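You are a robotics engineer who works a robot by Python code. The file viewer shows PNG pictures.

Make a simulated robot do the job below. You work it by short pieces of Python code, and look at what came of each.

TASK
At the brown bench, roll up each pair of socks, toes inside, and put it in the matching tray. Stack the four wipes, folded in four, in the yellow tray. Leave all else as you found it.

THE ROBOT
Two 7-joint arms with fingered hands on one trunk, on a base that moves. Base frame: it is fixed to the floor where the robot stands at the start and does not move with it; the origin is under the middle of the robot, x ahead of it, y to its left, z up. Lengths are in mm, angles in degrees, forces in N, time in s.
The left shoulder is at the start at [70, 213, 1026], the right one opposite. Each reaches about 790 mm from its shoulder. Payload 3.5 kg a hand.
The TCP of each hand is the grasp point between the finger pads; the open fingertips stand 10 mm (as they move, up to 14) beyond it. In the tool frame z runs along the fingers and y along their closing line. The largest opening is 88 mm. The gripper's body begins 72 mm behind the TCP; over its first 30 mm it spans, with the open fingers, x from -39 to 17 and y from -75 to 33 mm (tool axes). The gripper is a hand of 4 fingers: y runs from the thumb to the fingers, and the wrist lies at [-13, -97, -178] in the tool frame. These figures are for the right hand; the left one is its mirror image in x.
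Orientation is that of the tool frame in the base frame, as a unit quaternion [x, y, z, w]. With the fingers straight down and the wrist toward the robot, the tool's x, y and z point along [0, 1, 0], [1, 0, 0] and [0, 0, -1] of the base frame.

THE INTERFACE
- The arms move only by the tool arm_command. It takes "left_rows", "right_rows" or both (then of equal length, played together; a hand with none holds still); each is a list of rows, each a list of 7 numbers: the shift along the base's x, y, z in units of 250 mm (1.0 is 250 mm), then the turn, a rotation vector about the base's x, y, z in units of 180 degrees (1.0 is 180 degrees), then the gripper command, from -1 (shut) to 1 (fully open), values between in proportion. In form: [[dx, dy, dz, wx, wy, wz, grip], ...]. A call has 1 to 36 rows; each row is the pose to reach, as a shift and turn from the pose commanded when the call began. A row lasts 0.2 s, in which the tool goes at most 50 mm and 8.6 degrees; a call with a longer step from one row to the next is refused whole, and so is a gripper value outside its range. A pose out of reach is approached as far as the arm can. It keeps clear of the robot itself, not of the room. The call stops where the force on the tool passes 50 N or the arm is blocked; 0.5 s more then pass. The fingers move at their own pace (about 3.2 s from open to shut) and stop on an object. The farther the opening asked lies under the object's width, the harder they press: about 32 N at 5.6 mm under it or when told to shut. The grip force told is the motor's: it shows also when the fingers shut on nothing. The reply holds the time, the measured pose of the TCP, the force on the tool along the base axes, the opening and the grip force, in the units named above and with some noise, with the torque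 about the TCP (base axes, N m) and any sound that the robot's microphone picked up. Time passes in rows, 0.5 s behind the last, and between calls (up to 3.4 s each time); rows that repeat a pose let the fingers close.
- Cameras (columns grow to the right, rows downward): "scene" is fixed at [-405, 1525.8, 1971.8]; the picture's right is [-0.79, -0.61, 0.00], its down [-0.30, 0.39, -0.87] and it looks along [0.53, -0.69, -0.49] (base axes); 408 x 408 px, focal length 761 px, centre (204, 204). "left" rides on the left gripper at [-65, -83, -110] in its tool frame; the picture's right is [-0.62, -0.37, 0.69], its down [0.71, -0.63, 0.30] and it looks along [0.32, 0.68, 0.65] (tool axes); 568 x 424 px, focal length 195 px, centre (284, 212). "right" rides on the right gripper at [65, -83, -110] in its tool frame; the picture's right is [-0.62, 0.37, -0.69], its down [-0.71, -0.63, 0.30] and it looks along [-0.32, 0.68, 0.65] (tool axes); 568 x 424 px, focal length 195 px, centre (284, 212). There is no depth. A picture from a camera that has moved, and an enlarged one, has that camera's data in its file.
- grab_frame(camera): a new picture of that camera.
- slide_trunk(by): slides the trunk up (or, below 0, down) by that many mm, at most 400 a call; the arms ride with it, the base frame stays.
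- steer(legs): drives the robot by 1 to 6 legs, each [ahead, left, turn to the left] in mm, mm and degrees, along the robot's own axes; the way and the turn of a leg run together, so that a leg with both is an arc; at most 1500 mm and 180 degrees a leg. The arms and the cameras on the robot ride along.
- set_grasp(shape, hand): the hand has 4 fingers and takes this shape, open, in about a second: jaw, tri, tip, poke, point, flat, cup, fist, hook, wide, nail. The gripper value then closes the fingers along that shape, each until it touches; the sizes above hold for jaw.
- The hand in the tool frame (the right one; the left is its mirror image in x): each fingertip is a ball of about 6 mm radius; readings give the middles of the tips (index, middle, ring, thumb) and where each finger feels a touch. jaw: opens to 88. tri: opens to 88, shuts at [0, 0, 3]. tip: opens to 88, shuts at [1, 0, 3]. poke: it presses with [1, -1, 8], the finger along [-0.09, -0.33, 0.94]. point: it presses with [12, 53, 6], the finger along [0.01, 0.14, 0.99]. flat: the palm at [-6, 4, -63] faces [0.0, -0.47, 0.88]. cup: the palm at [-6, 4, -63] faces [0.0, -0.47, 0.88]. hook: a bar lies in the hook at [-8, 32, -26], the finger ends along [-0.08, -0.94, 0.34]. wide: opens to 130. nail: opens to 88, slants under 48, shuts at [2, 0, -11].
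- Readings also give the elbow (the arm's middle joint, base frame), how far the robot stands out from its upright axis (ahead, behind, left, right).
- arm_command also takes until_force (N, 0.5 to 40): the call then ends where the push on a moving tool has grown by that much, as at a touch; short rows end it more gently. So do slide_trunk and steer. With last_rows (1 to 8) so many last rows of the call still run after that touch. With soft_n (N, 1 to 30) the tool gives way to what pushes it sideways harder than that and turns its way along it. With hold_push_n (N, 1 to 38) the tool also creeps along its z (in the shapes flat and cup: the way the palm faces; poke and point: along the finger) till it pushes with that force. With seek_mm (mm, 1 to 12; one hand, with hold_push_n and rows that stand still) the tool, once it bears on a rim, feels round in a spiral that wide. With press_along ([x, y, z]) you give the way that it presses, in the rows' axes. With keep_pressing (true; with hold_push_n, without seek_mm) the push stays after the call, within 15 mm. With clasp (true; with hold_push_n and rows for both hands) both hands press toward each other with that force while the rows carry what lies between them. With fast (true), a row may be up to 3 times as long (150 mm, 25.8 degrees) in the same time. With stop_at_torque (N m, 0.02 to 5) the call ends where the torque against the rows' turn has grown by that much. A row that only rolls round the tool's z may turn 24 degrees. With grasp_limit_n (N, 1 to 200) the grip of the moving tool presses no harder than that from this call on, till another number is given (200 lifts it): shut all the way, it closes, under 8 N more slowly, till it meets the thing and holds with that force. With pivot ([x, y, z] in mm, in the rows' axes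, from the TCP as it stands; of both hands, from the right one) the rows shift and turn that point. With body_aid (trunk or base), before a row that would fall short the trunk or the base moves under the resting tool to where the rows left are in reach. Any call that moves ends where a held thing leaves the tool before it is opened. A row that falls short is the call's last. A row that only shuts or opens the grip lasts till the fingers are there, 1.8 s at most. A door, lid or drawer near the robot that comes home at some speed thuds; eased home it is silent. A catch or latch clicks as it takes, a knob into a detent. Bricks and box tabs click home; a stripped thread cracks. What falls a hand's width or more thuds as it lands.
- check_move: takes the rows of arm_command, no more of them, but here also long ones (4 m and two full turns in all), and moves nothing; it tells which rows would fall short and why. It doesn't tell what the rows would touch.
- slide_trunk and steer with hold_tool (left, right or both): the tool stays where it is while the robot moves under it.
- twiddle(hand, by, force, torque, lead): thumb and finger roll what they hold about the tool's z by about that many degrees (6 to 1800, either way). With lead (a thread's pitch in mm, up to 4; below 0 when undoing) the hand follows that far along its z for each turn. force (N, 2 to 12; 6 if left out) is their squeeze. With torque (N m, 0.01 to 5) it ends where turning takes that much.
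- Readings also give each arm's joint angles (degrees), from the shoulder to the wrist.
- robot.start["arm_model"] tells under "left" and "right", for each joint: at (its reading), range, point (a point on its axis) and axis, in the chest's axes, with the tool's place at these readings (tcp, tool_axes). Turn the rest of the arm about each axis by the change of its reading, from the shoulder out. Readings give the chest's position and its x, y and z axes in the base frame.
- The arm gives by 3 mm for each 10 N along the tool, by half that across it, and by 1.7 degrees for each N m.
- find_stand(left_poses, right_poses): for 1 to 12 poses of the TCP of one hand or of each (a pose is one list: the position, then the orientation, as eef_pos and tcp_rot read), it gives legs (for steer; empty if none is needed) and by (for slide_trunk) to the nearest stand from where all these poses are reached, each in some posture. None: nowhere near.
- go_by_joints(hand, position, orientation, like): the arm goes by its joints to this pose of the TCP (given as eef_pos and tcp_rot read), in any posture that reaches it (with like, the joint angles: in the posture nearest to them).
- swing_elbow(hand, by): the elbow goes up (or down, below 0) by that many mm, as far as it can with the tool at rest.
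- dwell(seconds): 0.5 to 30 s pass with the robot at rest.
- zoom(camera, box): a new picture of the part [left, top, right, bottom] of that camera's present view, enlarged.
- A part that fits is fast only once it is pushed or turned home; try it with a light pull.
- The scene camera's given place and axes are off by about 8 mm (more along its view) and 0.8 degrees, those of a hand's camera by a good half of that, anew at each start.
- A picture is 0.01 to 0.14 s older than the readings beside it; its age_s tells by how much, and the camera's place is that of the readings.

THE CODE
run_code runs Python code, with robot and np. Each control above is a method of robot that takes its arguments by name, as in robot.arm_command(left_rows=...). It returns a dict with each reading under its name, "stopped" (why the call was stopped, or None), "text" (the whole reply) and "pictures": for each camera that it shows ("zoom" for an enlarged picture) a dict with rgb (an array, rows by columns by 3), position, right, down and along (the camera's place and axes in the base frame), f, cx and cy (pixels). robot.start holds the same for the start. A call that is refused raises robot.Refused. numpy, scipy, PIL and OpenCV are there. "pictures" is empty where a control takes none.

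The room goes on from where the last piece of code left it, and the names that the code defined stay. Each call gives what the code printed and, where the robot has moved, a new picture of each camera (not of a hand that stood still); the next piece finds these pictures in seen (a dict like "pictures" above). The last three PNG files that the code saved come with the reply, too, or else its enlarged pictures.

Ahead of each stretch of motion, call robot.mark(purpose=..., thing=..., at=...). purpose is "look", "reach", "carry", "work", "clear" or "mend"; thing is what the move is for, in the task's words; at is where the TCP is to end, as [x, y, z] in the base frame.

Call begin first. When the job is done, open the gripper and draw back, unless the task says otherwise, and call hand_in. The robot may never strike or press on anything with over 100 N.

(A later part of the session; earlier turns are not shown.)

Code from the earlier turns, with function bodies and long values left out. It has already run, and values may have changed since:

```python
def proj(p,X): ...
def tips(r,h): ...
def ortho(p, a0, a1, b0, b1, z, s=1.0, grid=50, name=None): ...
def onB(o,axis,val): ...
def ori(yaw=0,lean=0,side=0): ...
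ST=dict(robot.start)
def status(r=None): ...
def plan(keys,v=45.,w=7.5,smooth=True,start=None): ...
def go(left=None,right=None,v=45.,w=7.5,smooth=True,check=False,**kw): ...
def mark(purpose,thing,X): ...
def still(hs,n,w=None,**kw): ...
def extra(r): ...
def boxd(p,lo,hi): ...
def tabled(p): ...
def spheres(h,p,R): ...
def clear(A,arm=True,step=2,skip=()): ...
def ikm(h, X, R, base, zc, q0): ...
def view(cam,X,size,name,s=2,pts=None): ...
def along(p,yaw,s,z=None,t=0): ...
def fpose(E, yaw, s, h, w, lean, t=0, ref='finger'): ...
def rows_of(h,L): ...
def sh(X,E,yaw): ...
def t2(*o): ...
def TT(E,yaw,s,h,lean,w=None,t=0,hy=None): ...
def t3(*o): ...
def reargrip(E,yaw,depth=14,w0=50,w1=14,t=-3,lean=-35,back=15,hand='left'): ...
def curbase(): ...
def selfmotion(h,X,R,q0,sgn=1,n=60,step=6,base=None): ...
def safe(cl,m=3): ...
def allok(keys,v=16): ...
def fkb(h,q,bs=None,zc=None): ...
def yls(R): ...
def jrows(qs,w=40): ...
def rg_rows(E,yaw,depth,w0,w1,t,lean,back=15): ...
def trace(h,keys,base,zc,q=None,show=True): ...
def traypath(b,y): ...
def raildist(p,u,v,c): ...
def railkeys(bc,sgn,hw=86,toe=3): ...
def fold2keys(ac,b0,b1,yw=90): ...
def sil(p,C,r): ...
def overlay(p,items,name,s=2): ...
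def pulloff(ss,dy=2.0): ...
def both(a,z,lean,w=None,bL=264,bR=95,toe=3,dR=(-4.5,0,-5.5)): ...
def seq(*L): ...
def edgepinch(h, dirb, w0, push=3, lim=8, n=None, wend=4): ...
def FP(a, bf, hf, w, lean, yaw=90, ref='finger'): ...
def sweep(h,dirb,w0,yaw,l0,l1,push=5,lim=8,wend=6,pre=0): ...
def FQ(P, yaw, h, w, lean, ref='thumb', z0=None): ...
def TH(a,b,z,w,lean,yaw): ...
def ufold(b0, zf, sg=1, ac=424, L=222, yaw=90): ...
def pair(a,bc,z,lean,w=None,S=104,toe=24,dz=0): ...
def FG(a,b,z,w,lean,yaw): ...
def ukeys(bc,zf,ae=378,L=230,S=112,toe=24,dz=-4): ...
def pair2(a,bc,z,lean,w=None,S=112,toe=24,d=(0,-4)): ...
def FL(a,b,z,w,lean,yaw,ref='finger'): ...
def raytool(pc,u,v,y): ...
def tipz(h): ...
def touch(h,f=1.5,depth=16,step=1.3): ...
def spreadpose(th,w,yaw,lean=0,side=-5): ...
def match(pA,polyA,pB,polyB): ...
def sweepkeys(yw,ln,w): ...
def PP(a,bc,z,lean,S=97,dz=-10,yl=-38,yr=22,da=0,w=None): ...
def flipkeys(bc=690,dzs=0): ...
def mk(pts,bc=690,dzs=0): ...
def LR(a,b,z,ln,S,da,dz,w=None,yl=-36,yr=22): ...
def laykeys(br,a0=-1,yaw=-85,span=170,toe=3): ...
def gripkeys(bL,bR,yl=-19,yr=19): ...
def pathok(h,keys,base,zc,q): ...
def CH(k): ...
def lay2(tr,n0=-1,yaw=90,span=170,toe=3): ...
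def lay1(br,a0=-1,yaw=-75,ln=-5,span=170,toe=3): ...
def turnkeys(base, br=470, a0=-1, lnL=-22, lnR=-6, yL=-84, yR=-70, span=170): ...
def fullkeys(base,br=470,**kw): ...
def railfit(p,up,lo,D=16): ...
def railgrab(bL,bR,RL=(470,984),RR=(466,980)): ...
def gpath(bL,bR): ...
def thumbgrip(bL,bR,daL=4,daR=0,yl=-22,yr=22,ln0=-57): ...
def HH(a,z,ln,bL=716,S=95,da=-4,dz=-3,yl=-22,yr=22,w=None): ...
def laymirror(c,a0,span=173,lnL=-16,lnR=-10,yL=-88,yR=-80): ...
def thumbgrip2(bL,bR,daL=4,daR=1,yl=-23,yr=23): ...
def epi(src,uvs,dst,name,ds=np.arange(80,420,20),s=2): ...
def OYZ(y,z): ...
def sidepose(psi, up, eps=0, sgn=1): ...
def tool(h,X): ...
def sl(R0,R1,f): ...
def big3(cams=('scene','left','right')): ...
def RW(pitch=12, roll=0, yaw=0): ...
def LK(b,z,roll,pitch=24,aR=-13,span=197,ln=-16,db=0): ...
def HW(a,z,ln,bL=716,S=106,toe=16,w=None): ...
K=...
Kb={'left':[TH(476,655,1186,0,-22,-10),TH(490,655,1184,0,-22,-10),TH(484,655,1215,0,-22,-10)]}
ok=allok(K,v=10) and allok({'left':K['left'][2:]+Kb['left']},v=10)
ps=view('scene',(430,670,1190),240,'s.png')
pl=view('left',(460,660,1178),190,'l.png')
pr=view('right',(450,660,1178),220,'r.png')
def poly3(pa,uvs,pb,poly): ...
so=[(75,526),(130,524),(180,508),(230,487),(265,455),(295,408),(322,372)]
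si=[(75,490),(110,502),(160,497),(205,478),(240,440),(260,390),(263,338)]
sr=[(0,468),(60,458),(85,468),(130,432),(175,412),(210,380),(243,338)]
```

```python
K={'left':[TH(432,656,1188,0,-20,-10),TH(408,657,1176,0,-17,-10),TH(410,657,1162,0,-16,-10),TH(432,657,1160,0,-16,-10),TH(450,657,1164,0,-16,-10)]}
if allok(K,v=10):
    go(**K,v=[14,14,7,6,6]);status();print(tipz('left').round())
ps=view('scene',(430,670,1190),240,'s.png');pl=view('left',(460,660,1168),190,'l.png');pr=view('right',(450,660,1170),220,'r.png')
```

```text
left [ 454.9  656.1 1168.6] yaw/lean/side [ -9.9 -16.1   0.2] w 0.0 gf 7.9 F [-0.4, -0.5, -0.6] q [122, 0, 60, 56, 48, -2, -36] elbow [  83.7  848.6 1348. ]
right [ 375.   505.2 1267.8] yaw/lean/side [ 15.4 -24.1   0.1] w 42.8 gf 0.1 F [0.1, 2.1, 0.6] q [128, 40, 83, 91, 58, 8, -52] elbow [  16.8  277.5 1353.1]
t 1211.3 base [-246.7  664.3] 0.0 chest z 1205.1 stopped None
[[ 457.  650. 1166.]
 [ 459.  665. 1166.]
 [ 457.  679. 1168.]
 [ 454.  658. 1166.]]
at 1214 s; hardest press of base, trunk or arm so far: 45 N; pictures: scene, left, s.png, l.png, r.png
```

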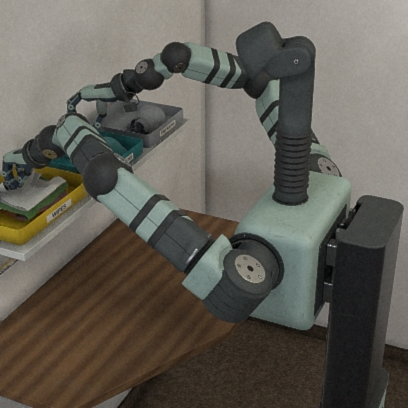

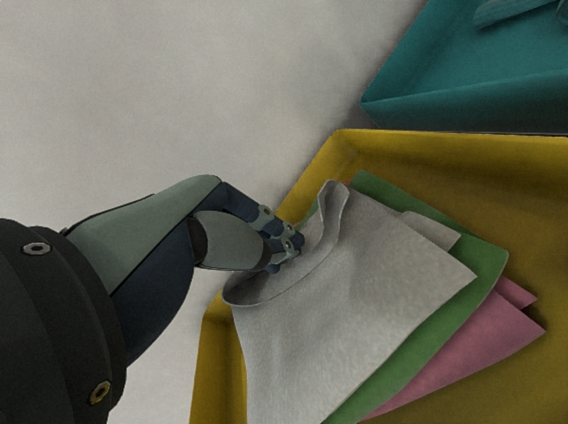

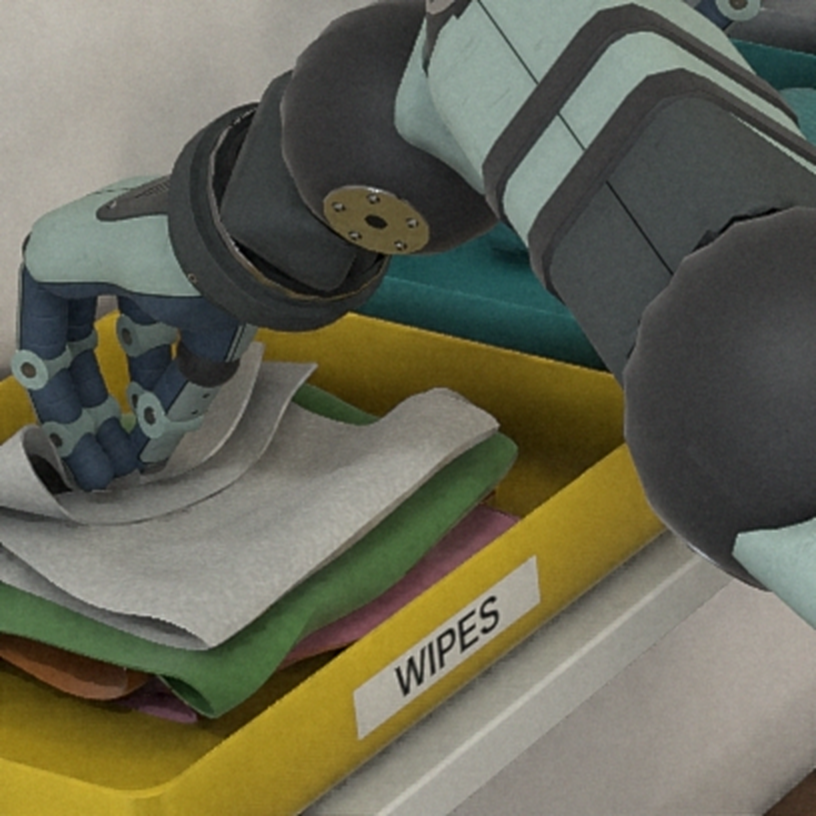

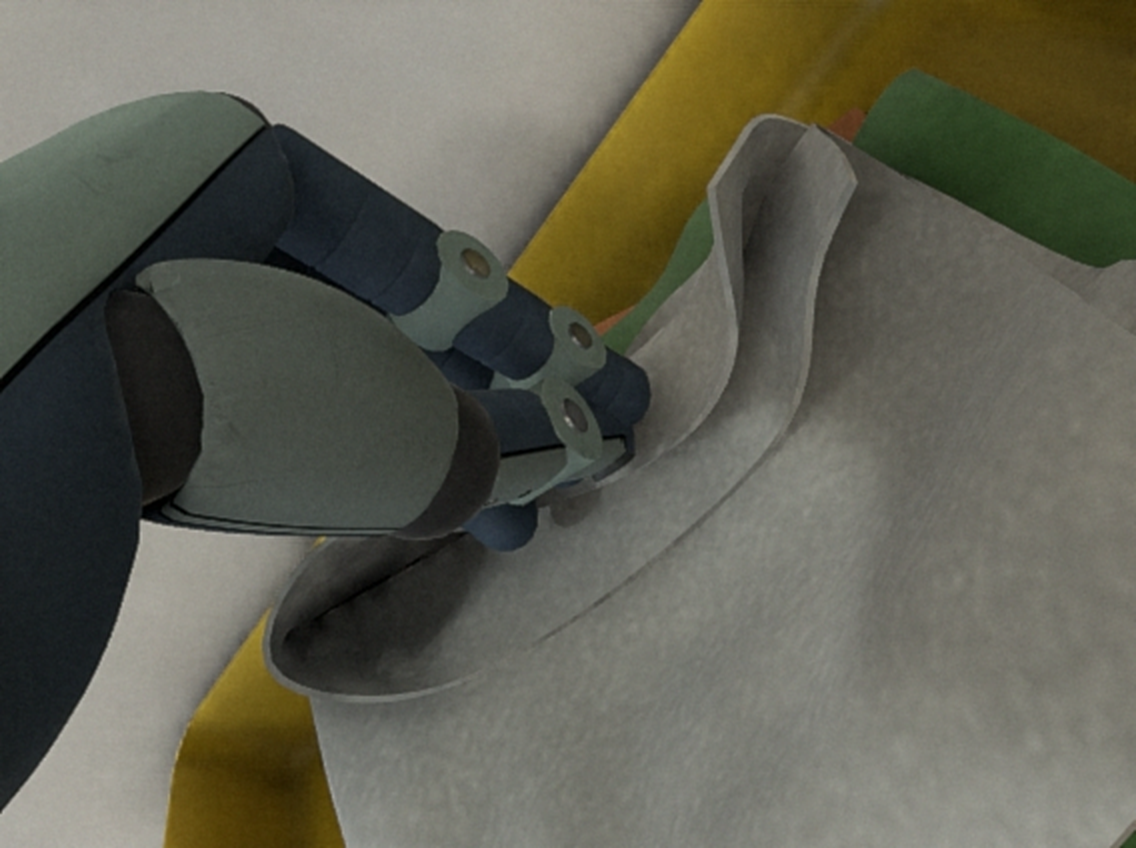

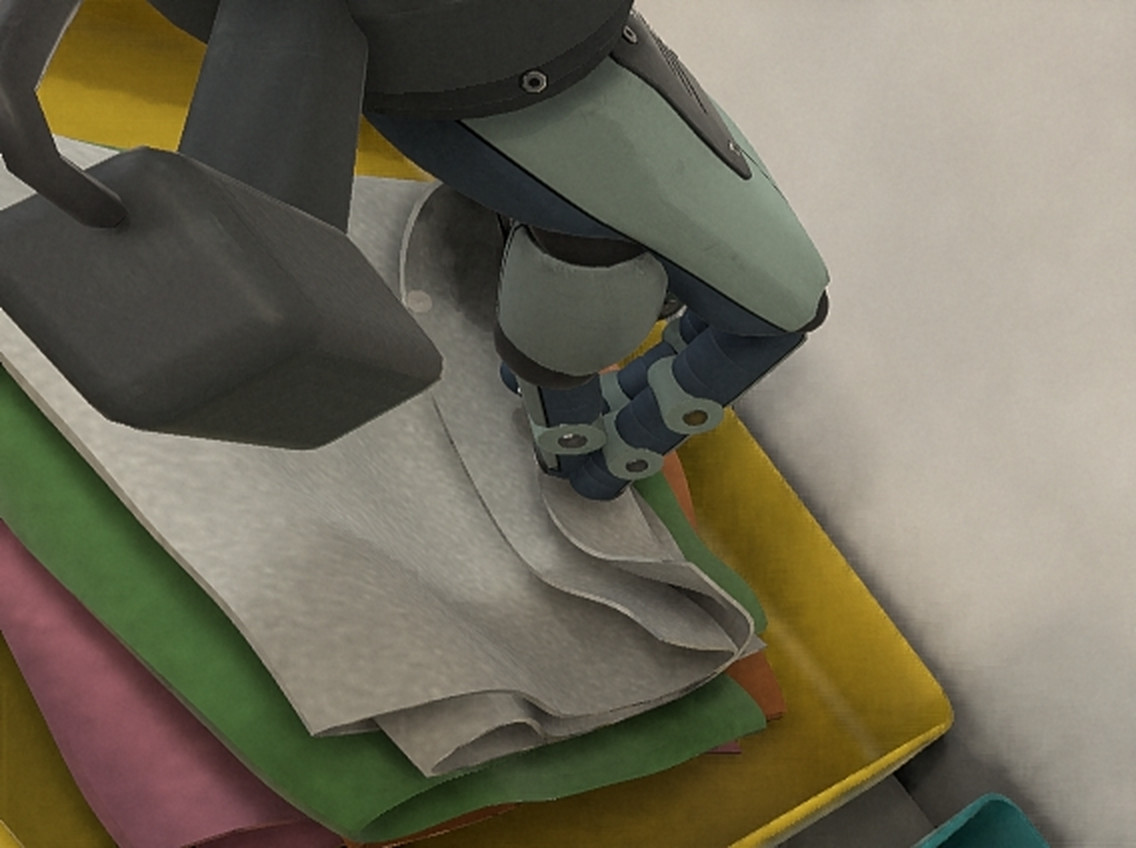

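```python
K={'left':[TH(462,657,1162,0,-16,-10),TH(476,657,1165,0,-17,-10),TH(489,657,1167,0,-18,-10),TH(488,657,1195,0,-18,-10)]}
if allok(K,v=6):
    go(**K,v=[5,5,5,10]);status();print(tipz('left').round())
ps=view('scene',(430,670,1190),240,'s.png');pl=view('left',(455,660,1165),220,'l.png');pr=view('right',(450,660,1170),220,'r.png')
```

```text
left [ 492.   655.8 1200.3] yaw/lean/side [ -9.7 -17.6  -0.2] w 0.0 gf 3.2 F [-0.4, -0.8, -0.9] q [118, -11, 53, 29, 45, -16, -42] elbow [  85.7  795.8 1322.8]
right [ 374.8  505.4 1267.9] yaw/lean/side [ 15.4 -24.1   0.1] w 42.8 gf 0.1 F [0.0, 2.0, 0.7] q [128, 40, 83, 91, 58, 8, -52] elbow [  16.8  277.5 1353.1]
t 1220.1 base [-246.7  664.3] 0.0 chest z 1205.1 stopped None
[[ 495.  651. 1198.]
 [ 496.  664. 1198.]
 [ 497.  678. 1201.]
 [ 490.  657. 1197.]]
at 1221 s; hardest press of base, trunk or arm so far: 45 N; pictures: scene, left, s.png, l.png, r.png
```

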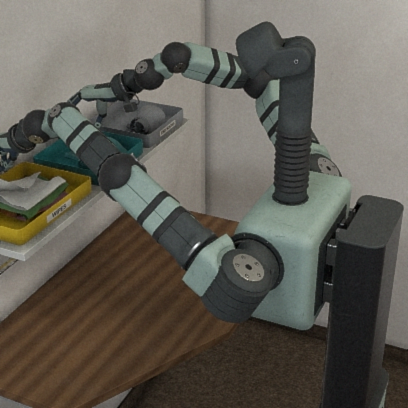

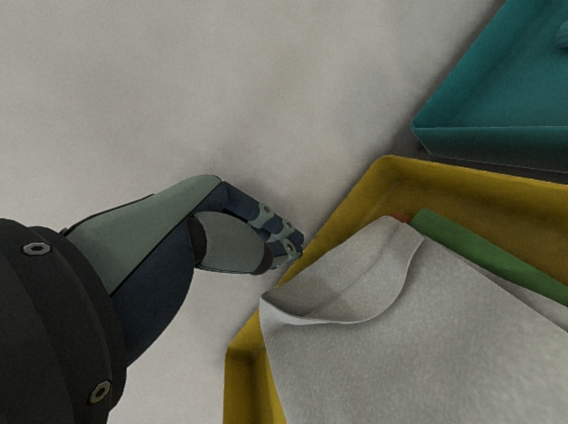

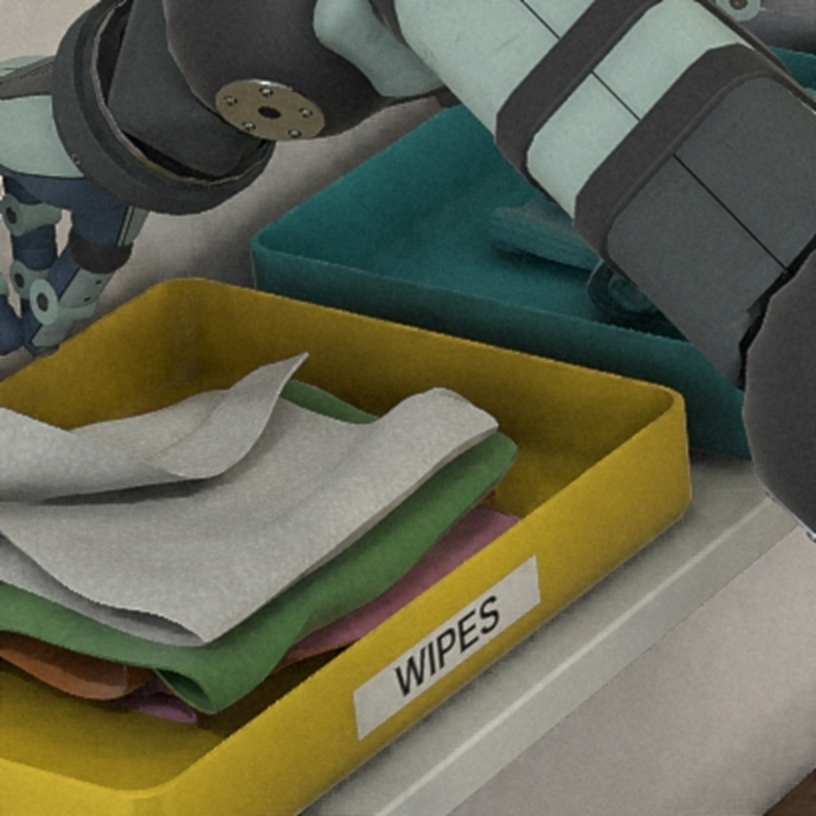

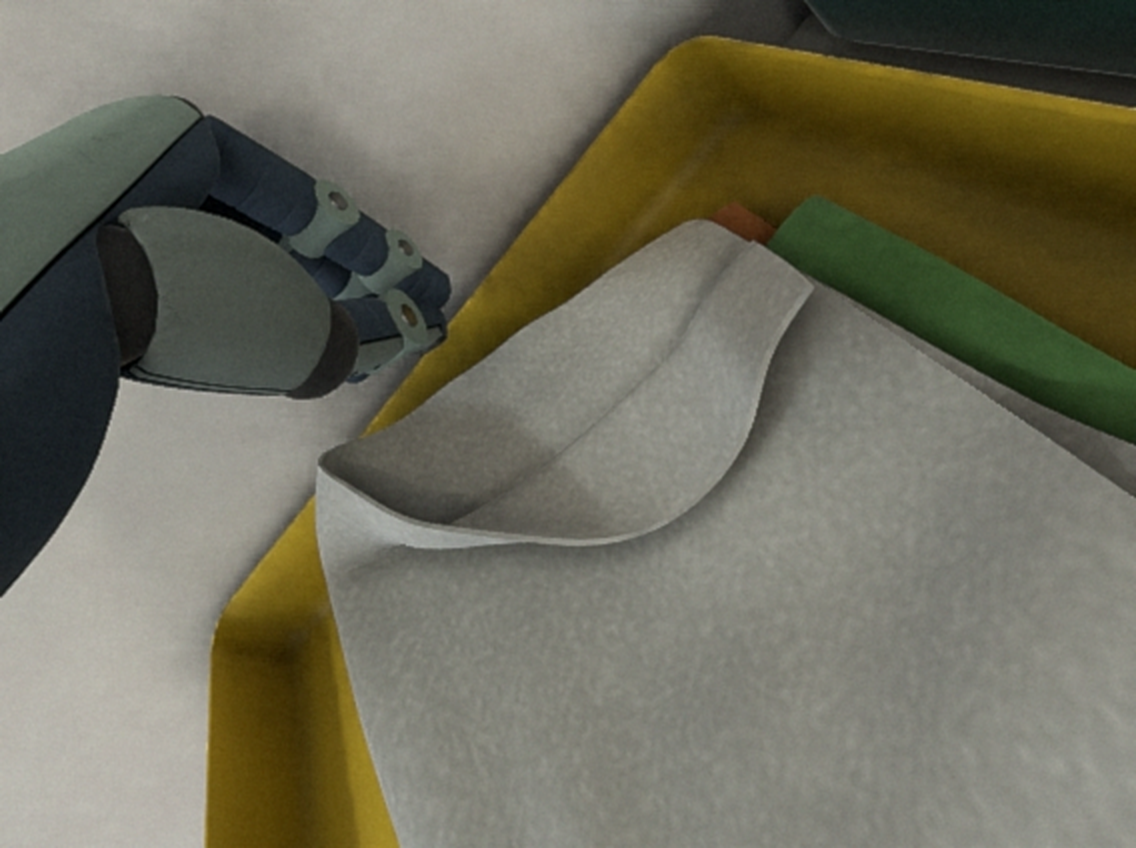

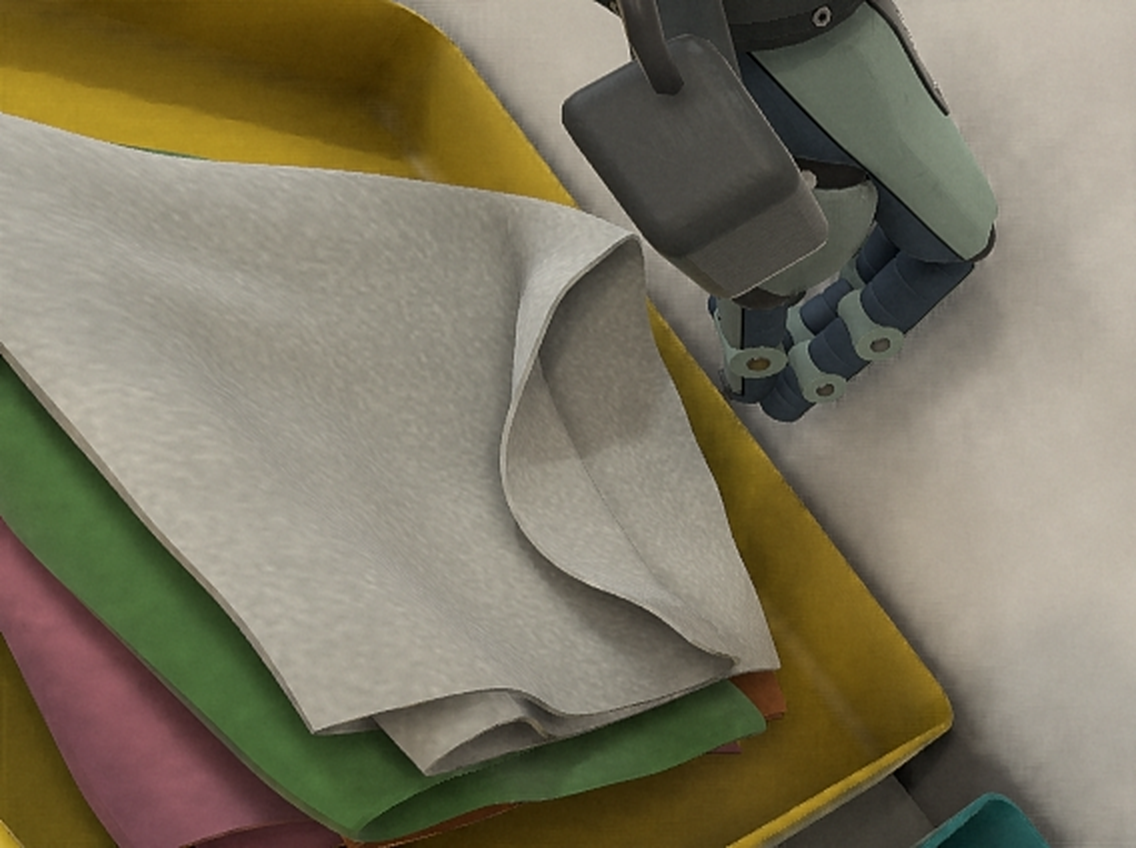

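```python
so=[(0,497),(80,492),(150,484),(190,479),(215,477),(238,460),(258,435),(280,395),(306,353)]
print('outer');poly3(pl,[(450,528),(560,545),(640,535),(700,498),(745,440),(770,355)],ps,so)
print('outer r');poly3(pr,[(535,345),(505,440),(520,525),(575,575)],ps,so)
print('corner',t3((ps,306,353),(pl,812,286)),t3((ps,306,353),(pr,735,662)),'ridge tip',t3((pl,320,462),(pr,637,235)),'inner corner',t3((pl,700,220),(pr,778,668)))
```

```text
outer
   (450, 528) [ 472.  695. 1165.] [0.1, 0.1] [ 32. 495.]
   (560, 545) [ 449.  671. 1162.] [0.1, 0.1] [142. 485.]
   (640, 535) [ 441.  656. 1158.] [0.1, 0.1] [197. 478.]
   (700, 498) [ 438.  642. 1158.] [0.0, 0.0] [234. 463.]
   (745, 440) [ 428.  625. 1178.] [0.0, 0.0] [286. 385.]
   (770, 355) [ 444.  612. 1162.] [0.0, 0.0] [275. 403.]
outer r
   (535, 345) [ 465.  689. 1164.] [0.1, 0.1] [ 61. 493.]
   (505, 440) [ 440.  663. 1162.] [0.0, 0.0] [186. 480.]
   (520, 525) [ 435.  643. 1158.] [2.0, 2.0] [236. 462.]
   (575, 575) [ 444.  632. 1151.] [1.3, 1.3] [238. 460.]
corner (array([ 440.3,  598.1, 1173.9]), [0.5, 0.5]) (array([ 445.8,  591.6, 1169.7]), [0.3, 0.3]) ridge tip (array([ 531.1,  734.3, 1166.3]), [0.5, 0.5]) inner corner (array([ 492.6,  593.7, 1142.2]), [2.4, 2.4])
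at 1221 s; hardest press of base, trunk or arm so far: 45 N; pictures: none, as the robot has not moved
```

```python
K={'left':[TH(450,645,1192,0,-17,-10),TH(418,638,1176,0,-16,-10),TH(419,638,1159,0,-16,-10),TH(440,638,1156,0,-16,-10),TH(458,638,1158,0,-16,-10)]}
Kb={'left':[TH(475,638,1161,0,-17,-10),TH(489,638,1163,0,-18,-10),TH(488,638,1195,0,-18,-10)]}
if allok({'left':K['left']+Kb['left']},v=8):
    go(**K,v=[18,16,7,6,5]);status();print(tipz('left').round())
ps=view('scene',(430,670,1190),240,'s.png');pl=view('left',(455,650,1160),200,'l.png');pr=view('right',(450,660,1170),220,'r.png')
```

```text
left [ 463.8  637.8 1162.5] yaw/lean/side [-10.3 -16.1   0.2] w 0.0 gf 8.4 F [-0.5, -0.8, -0.5] q [119, -5, 61, 48, 48, -3, -38] elbow [  87.2  824.1 1333.9]
right [ 374.9  505.2 1267.9] yaw/lean/side [ 15.4 -24.1   0.1] w 42.8 gf 0.0 F [-0.2, 2.0, 0.7] q [128, 40, 83, 91, 58, 8, -52] elbow [  17.8  277.7 1353.1]
t 1225.0 base [-246.7  664.3] 0.0 chest z 1205.5 stopped None
[[ 465.  633. 1160.]
 [ 468.  646. 1160.]
 [ 466.  662. 1162.]
 [ 464.  640. 1160.]]
at 1228 s; hardest press of base, trunk or arm so far: 45 N; pictures: scene, left, s.png, l.png, r.png
```

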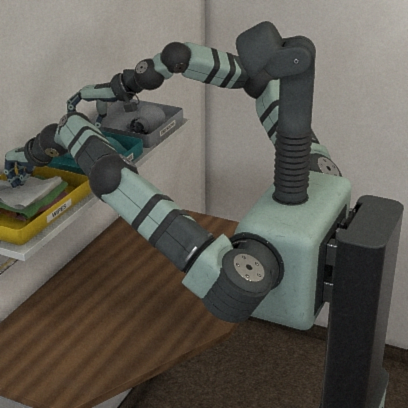

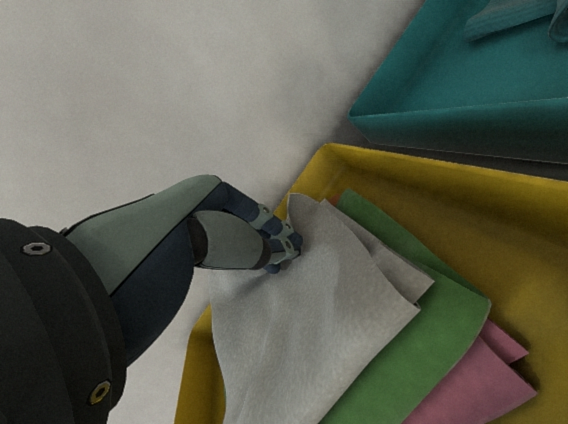

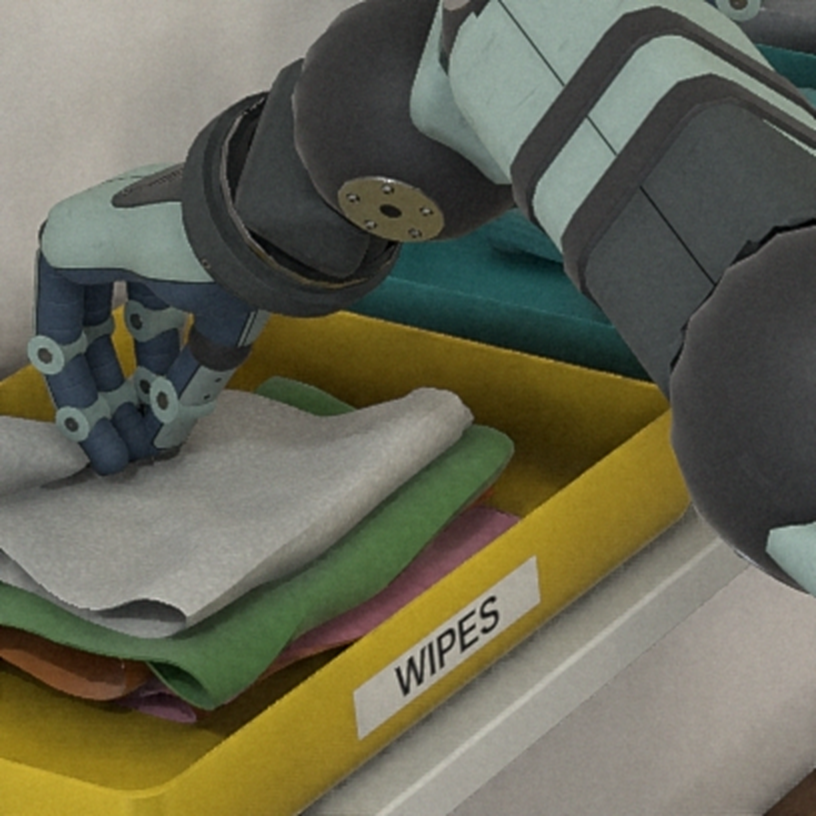

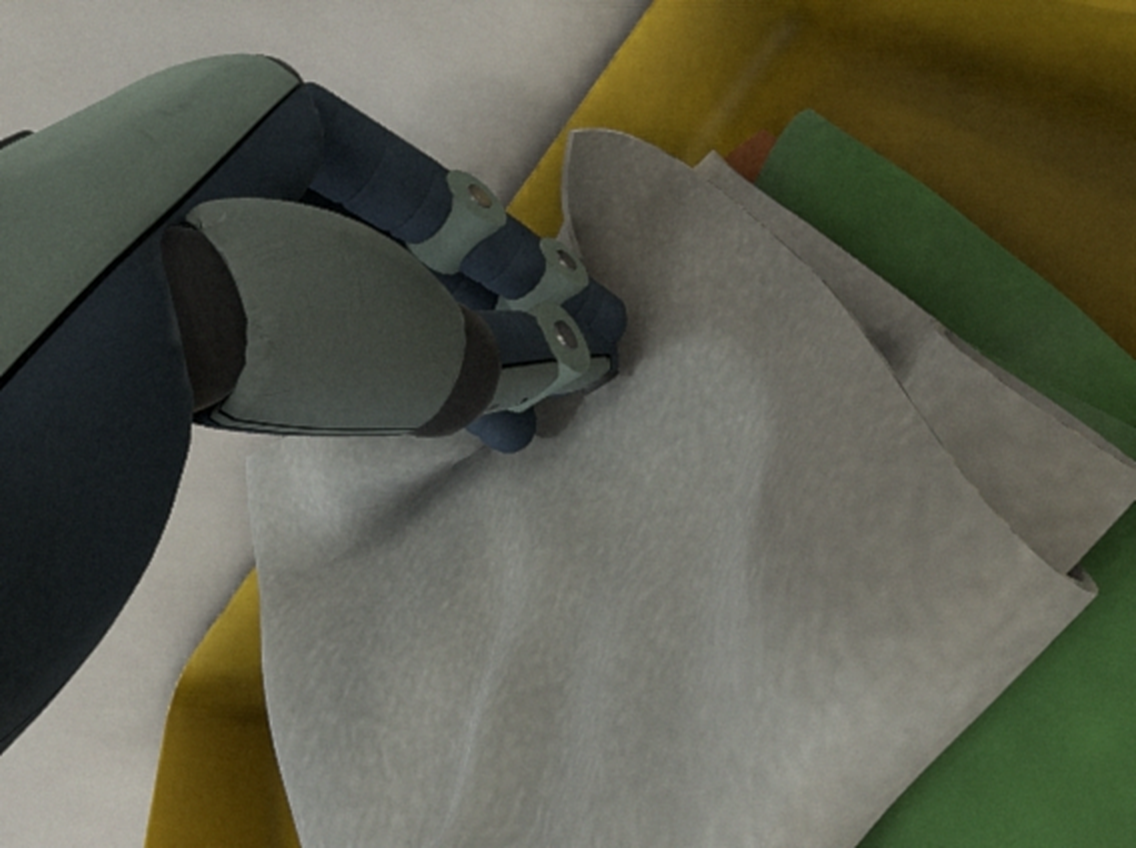

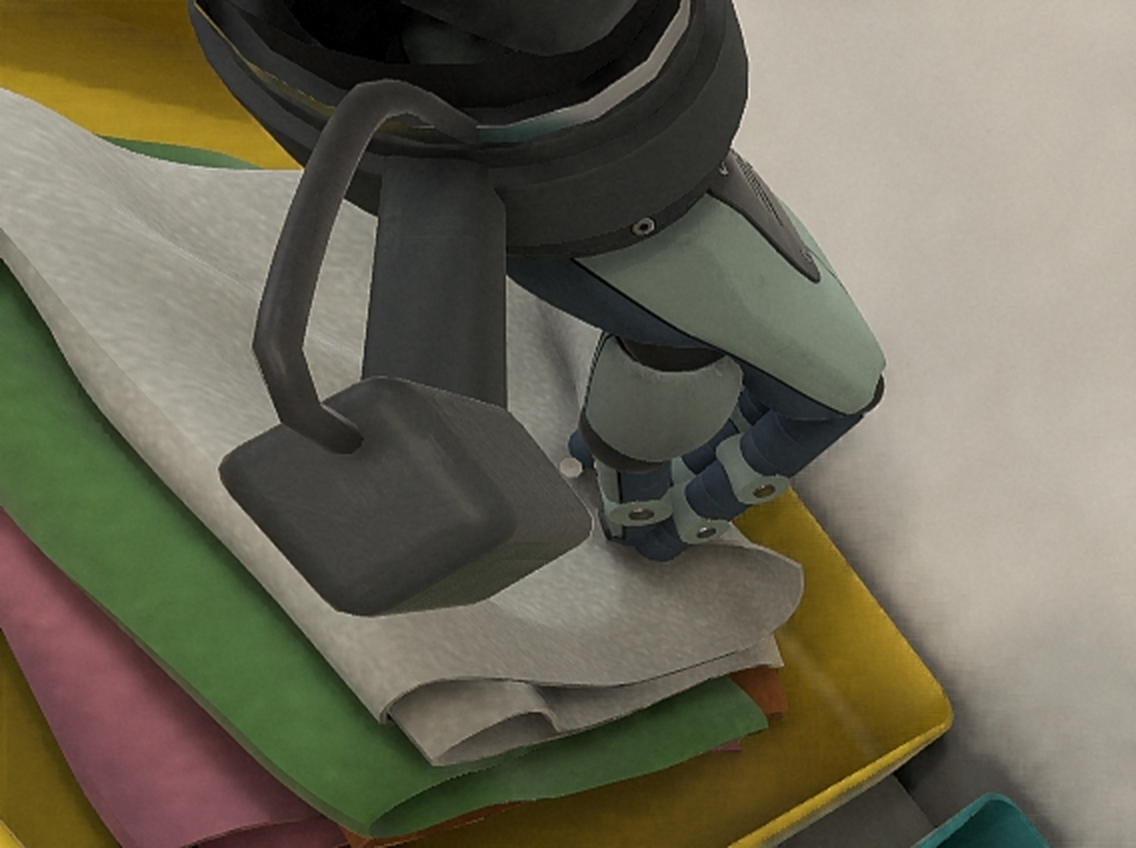

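```python
K={'left':[TH(457,640,1178,0,-16,-10),TH(440,670,1225,14,-18,-12),((415,730,1275),ori(-20,-16),44)]}
if allok(K,v=12):
    mark('clear','white wipe',(415,730,1275))
    go(**K,v=[9,18,22]);status()
ps=view('scene',(430,670,1190),240,'s.png');pl=view('left',(440,665,1160),260,'l.png');pr=view('right',(440,660,1165),240,'r.png')
```

```text
left [ 415.7  730.  1275.5] yaw/lean/side [-19.9 -16.3  -0.4] w 38.9 gf 0.1 F [-0.5, -0.6, -0.5] q [133, 17, 66, 65, 50, -14, -49] elbow [  44.5  933.1 1397.1]
right [ 375.   505.4 1267.7] yaw/lean/side [ 15.4 -23.9   0.1] w 42.8 gf 0.0 F [-0.1, 1.9, 0.8] q [128, 40, 83, 91, 58, 8, -52] elbow [  17.8  277.7 1353.1]
t 1232.6 base [-246.7  664.3] 0.0 chest z 1206.1 stopped None
at 1233 s; hardest press of base, trunk or arm so far: 45 N; pictures: scene, left, s.png, l.png, r.png
```

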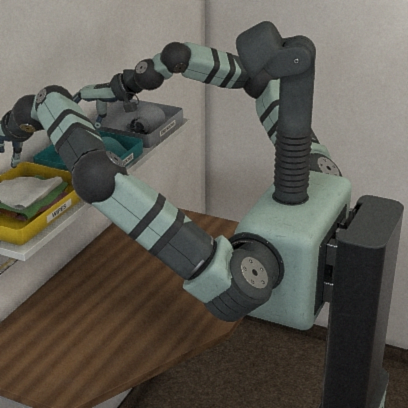

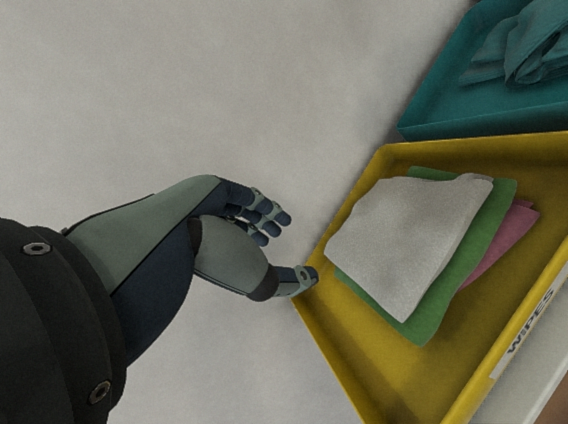

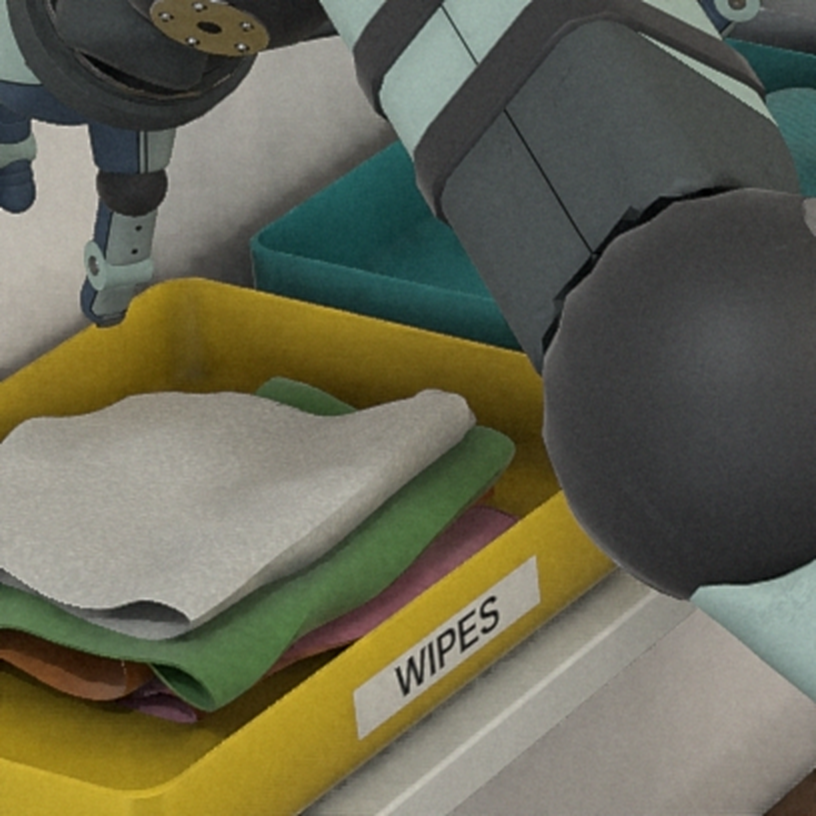

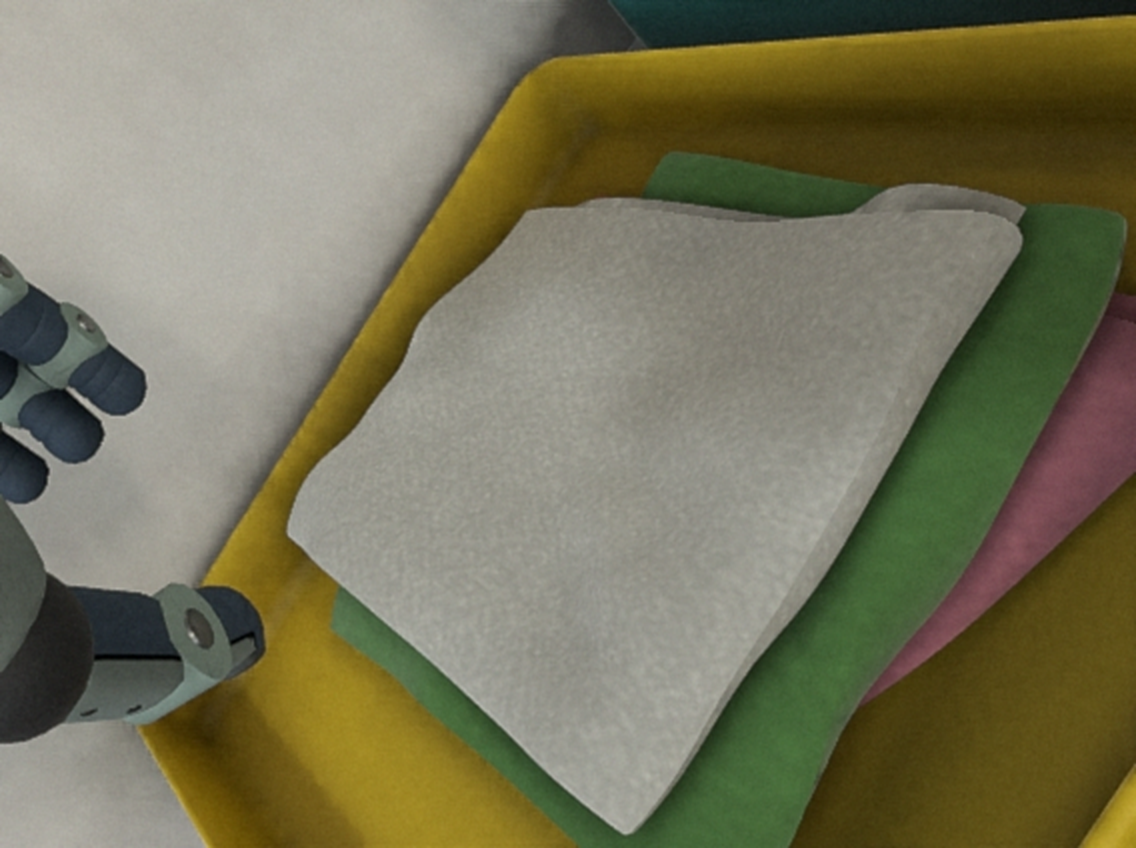

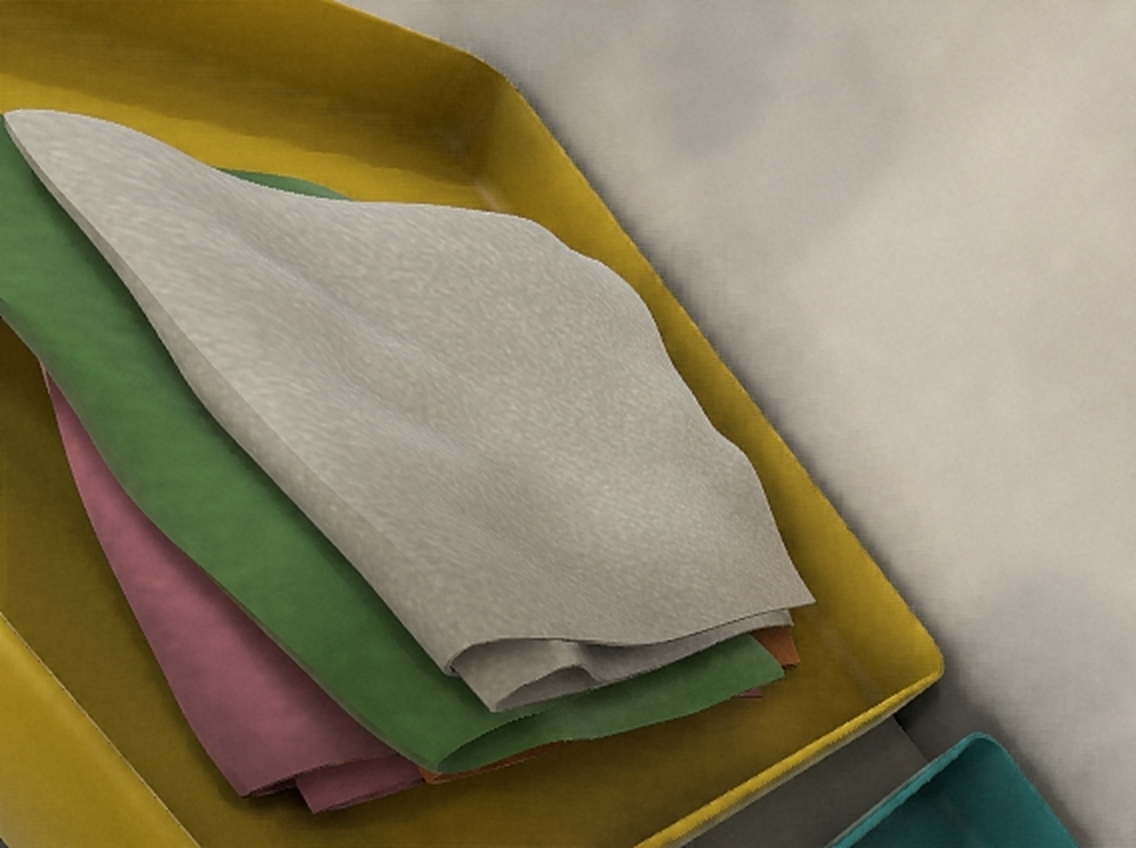

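```python
print('front-left',t3((ps,192,622),(pl,628,833)),t3((ps,192,622),(pr,6,115)))
print('front-right',t3((ps,470,425),(pl,1022,245)),t3((ps,470,425),(pr,452,672)))
print('back-right top',t3((pl,527,211),(pr,815,602)))
print('back-right 2nd',t3((pl,580,203),(pr,793,622)))
print('back-left',t3((pl,287,533),(pr,525,217)))
print('green front-right',t3((ps,514,447),(pl,1127,225)),'green back-right',t3((ps,275,378),(pl,675,152)),t3((ps,275,378),(pr,782,675)))
for z in(1150,1160,1170): print(z,onB((pl,287/2,533/2),2,z),onB((pl,527/2,211/2),2,z),onB((pr,815/2,602/2),2,z),onB((pr,525/2,217/2),2,z))
ortho(pl,330,540,560,800,1158,s=3.4,name='o.png');
pr2=view('right',(460,610,1150),110,'r.png');pl2=view('left',(480,720,1160),130,'l.png')
```

```text
front-left (array([ 380. ,  737.6, 1164.8]), [1.2, 1.2]) (array([ 379.5,  737.6, 1163.6]), [2.3, 2.3])
front-right (array([ 377. ,  602.6, 1165.2]), [1.0, 1.0]) (array([ 376. ,  603.9, 1164.9]), [1.5, 1.5])
back-right top (array([ 505.5,  598.2, 1145.2]), [2.5, 2.5])
back-right 2nd (array([ 487.2,  593.6, 1146.8]), [1.9, 1.9])
back-left (array([ 480. ,  731.4, 1174.1]), [8.4, 8.4])
green front-right (array([ 370.3,  590. , 1153.3]), [1.5, 1.5]) green back-right (array([ 473.4,  571.4, 1145. ]), [2.0, 2.0]) (array([ 467.5,  579.2, 1148.5]), [2.6, 2.6])
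1150 [ 518.4  733.6 1150. ] [ 504.   599.2 1150. ] [ 495.3  596.6 1150. ] [ 498.1  753.2 1150. ]
1160 [ 507.6  732.4 1160. ] [ 493.9  604.5 1160. ] [ 482.4  593.5 1160. ] [ 485.   741.9 1160. ]
1170 [ 496.7  731.3 1170. ] [ 483.7  609.8 1170. ] [ 469.5  590.3 1170. ] [ 471.9  730.5 1170. ]
at 1233 s; hardest press of base, trunk or arm so far: 45 N; pictures: o.png, r.png, l.png
```

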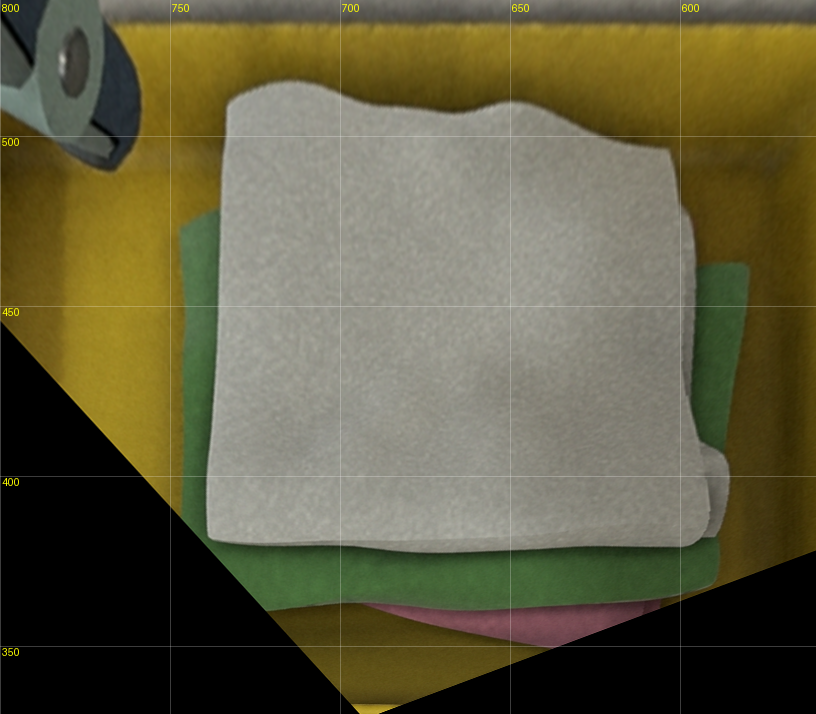

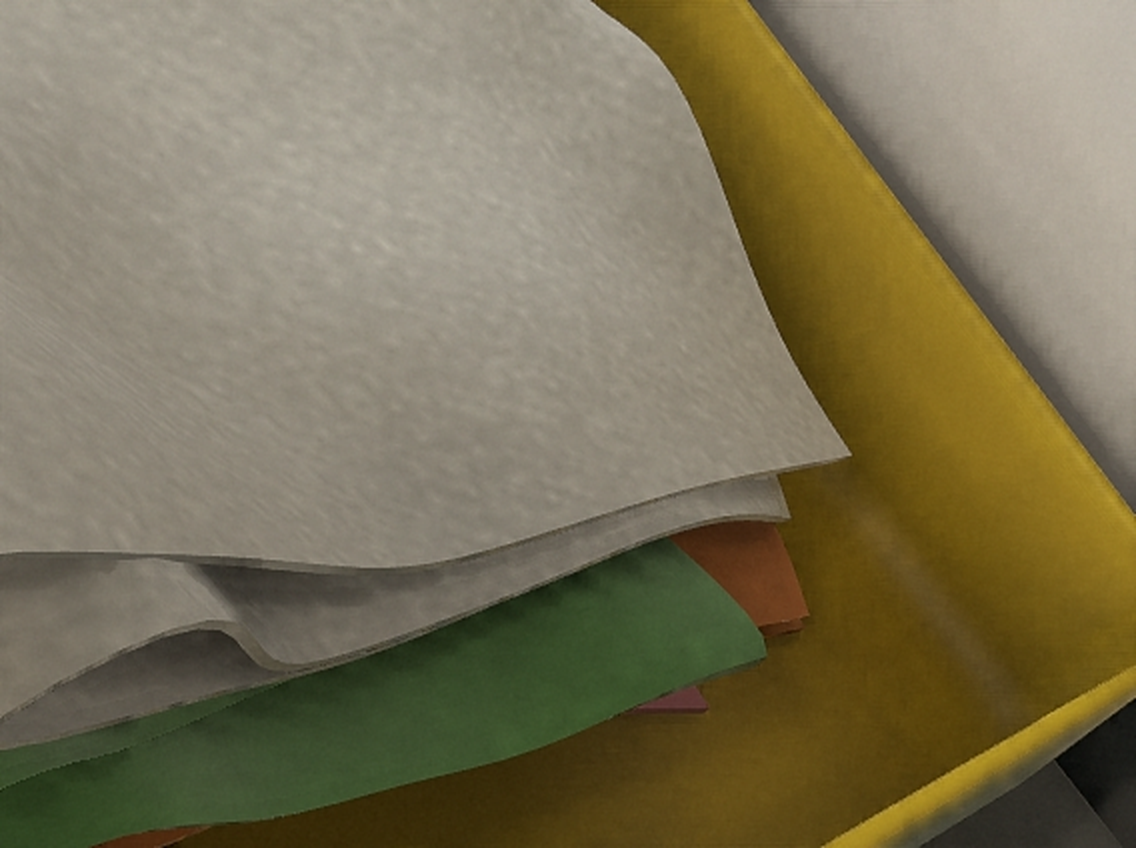

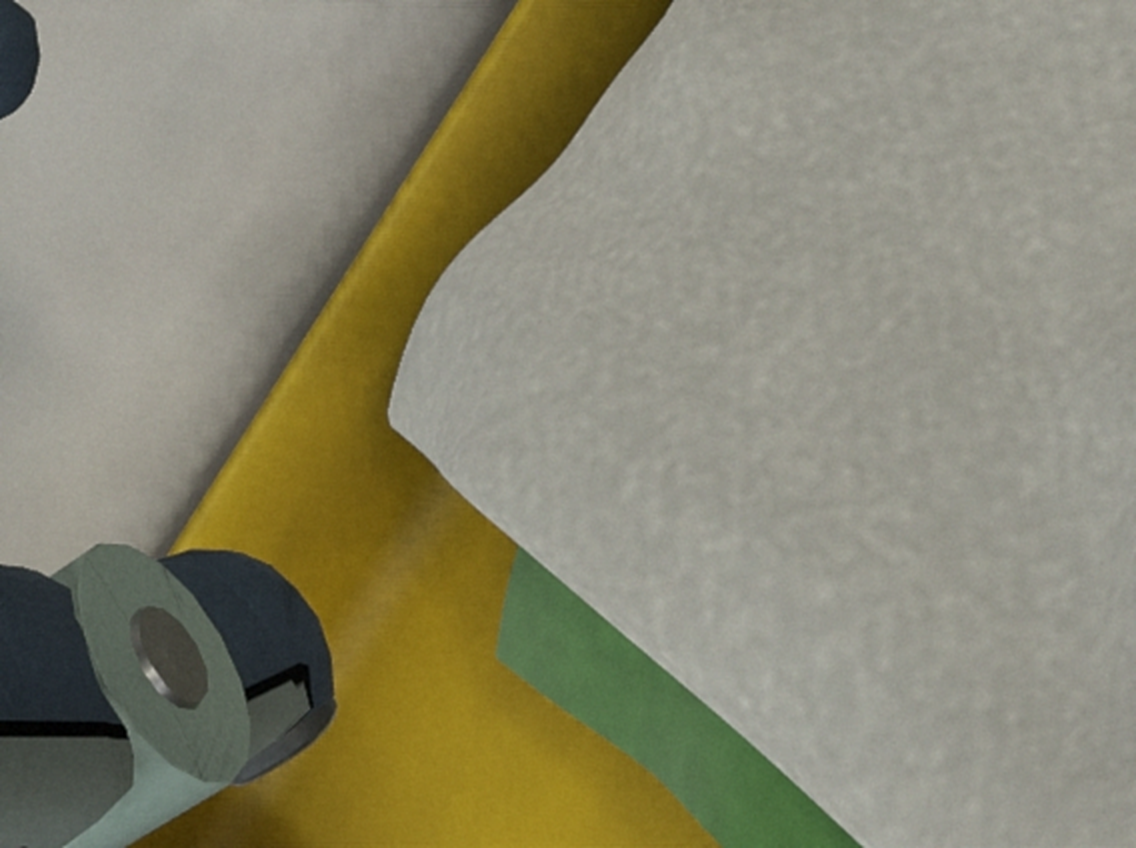

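```python
pr=view('right',(420,420,1150),260,'r.png');pl=view('left',(420,430,1150),260,'l.png');ps=view('scene',(400,300,1150),420,'s.png')
```

```text
at 1233 s; hardest press of base, trunk or arm so far: 45 N; pictures: r.png, l.png, s.png
```

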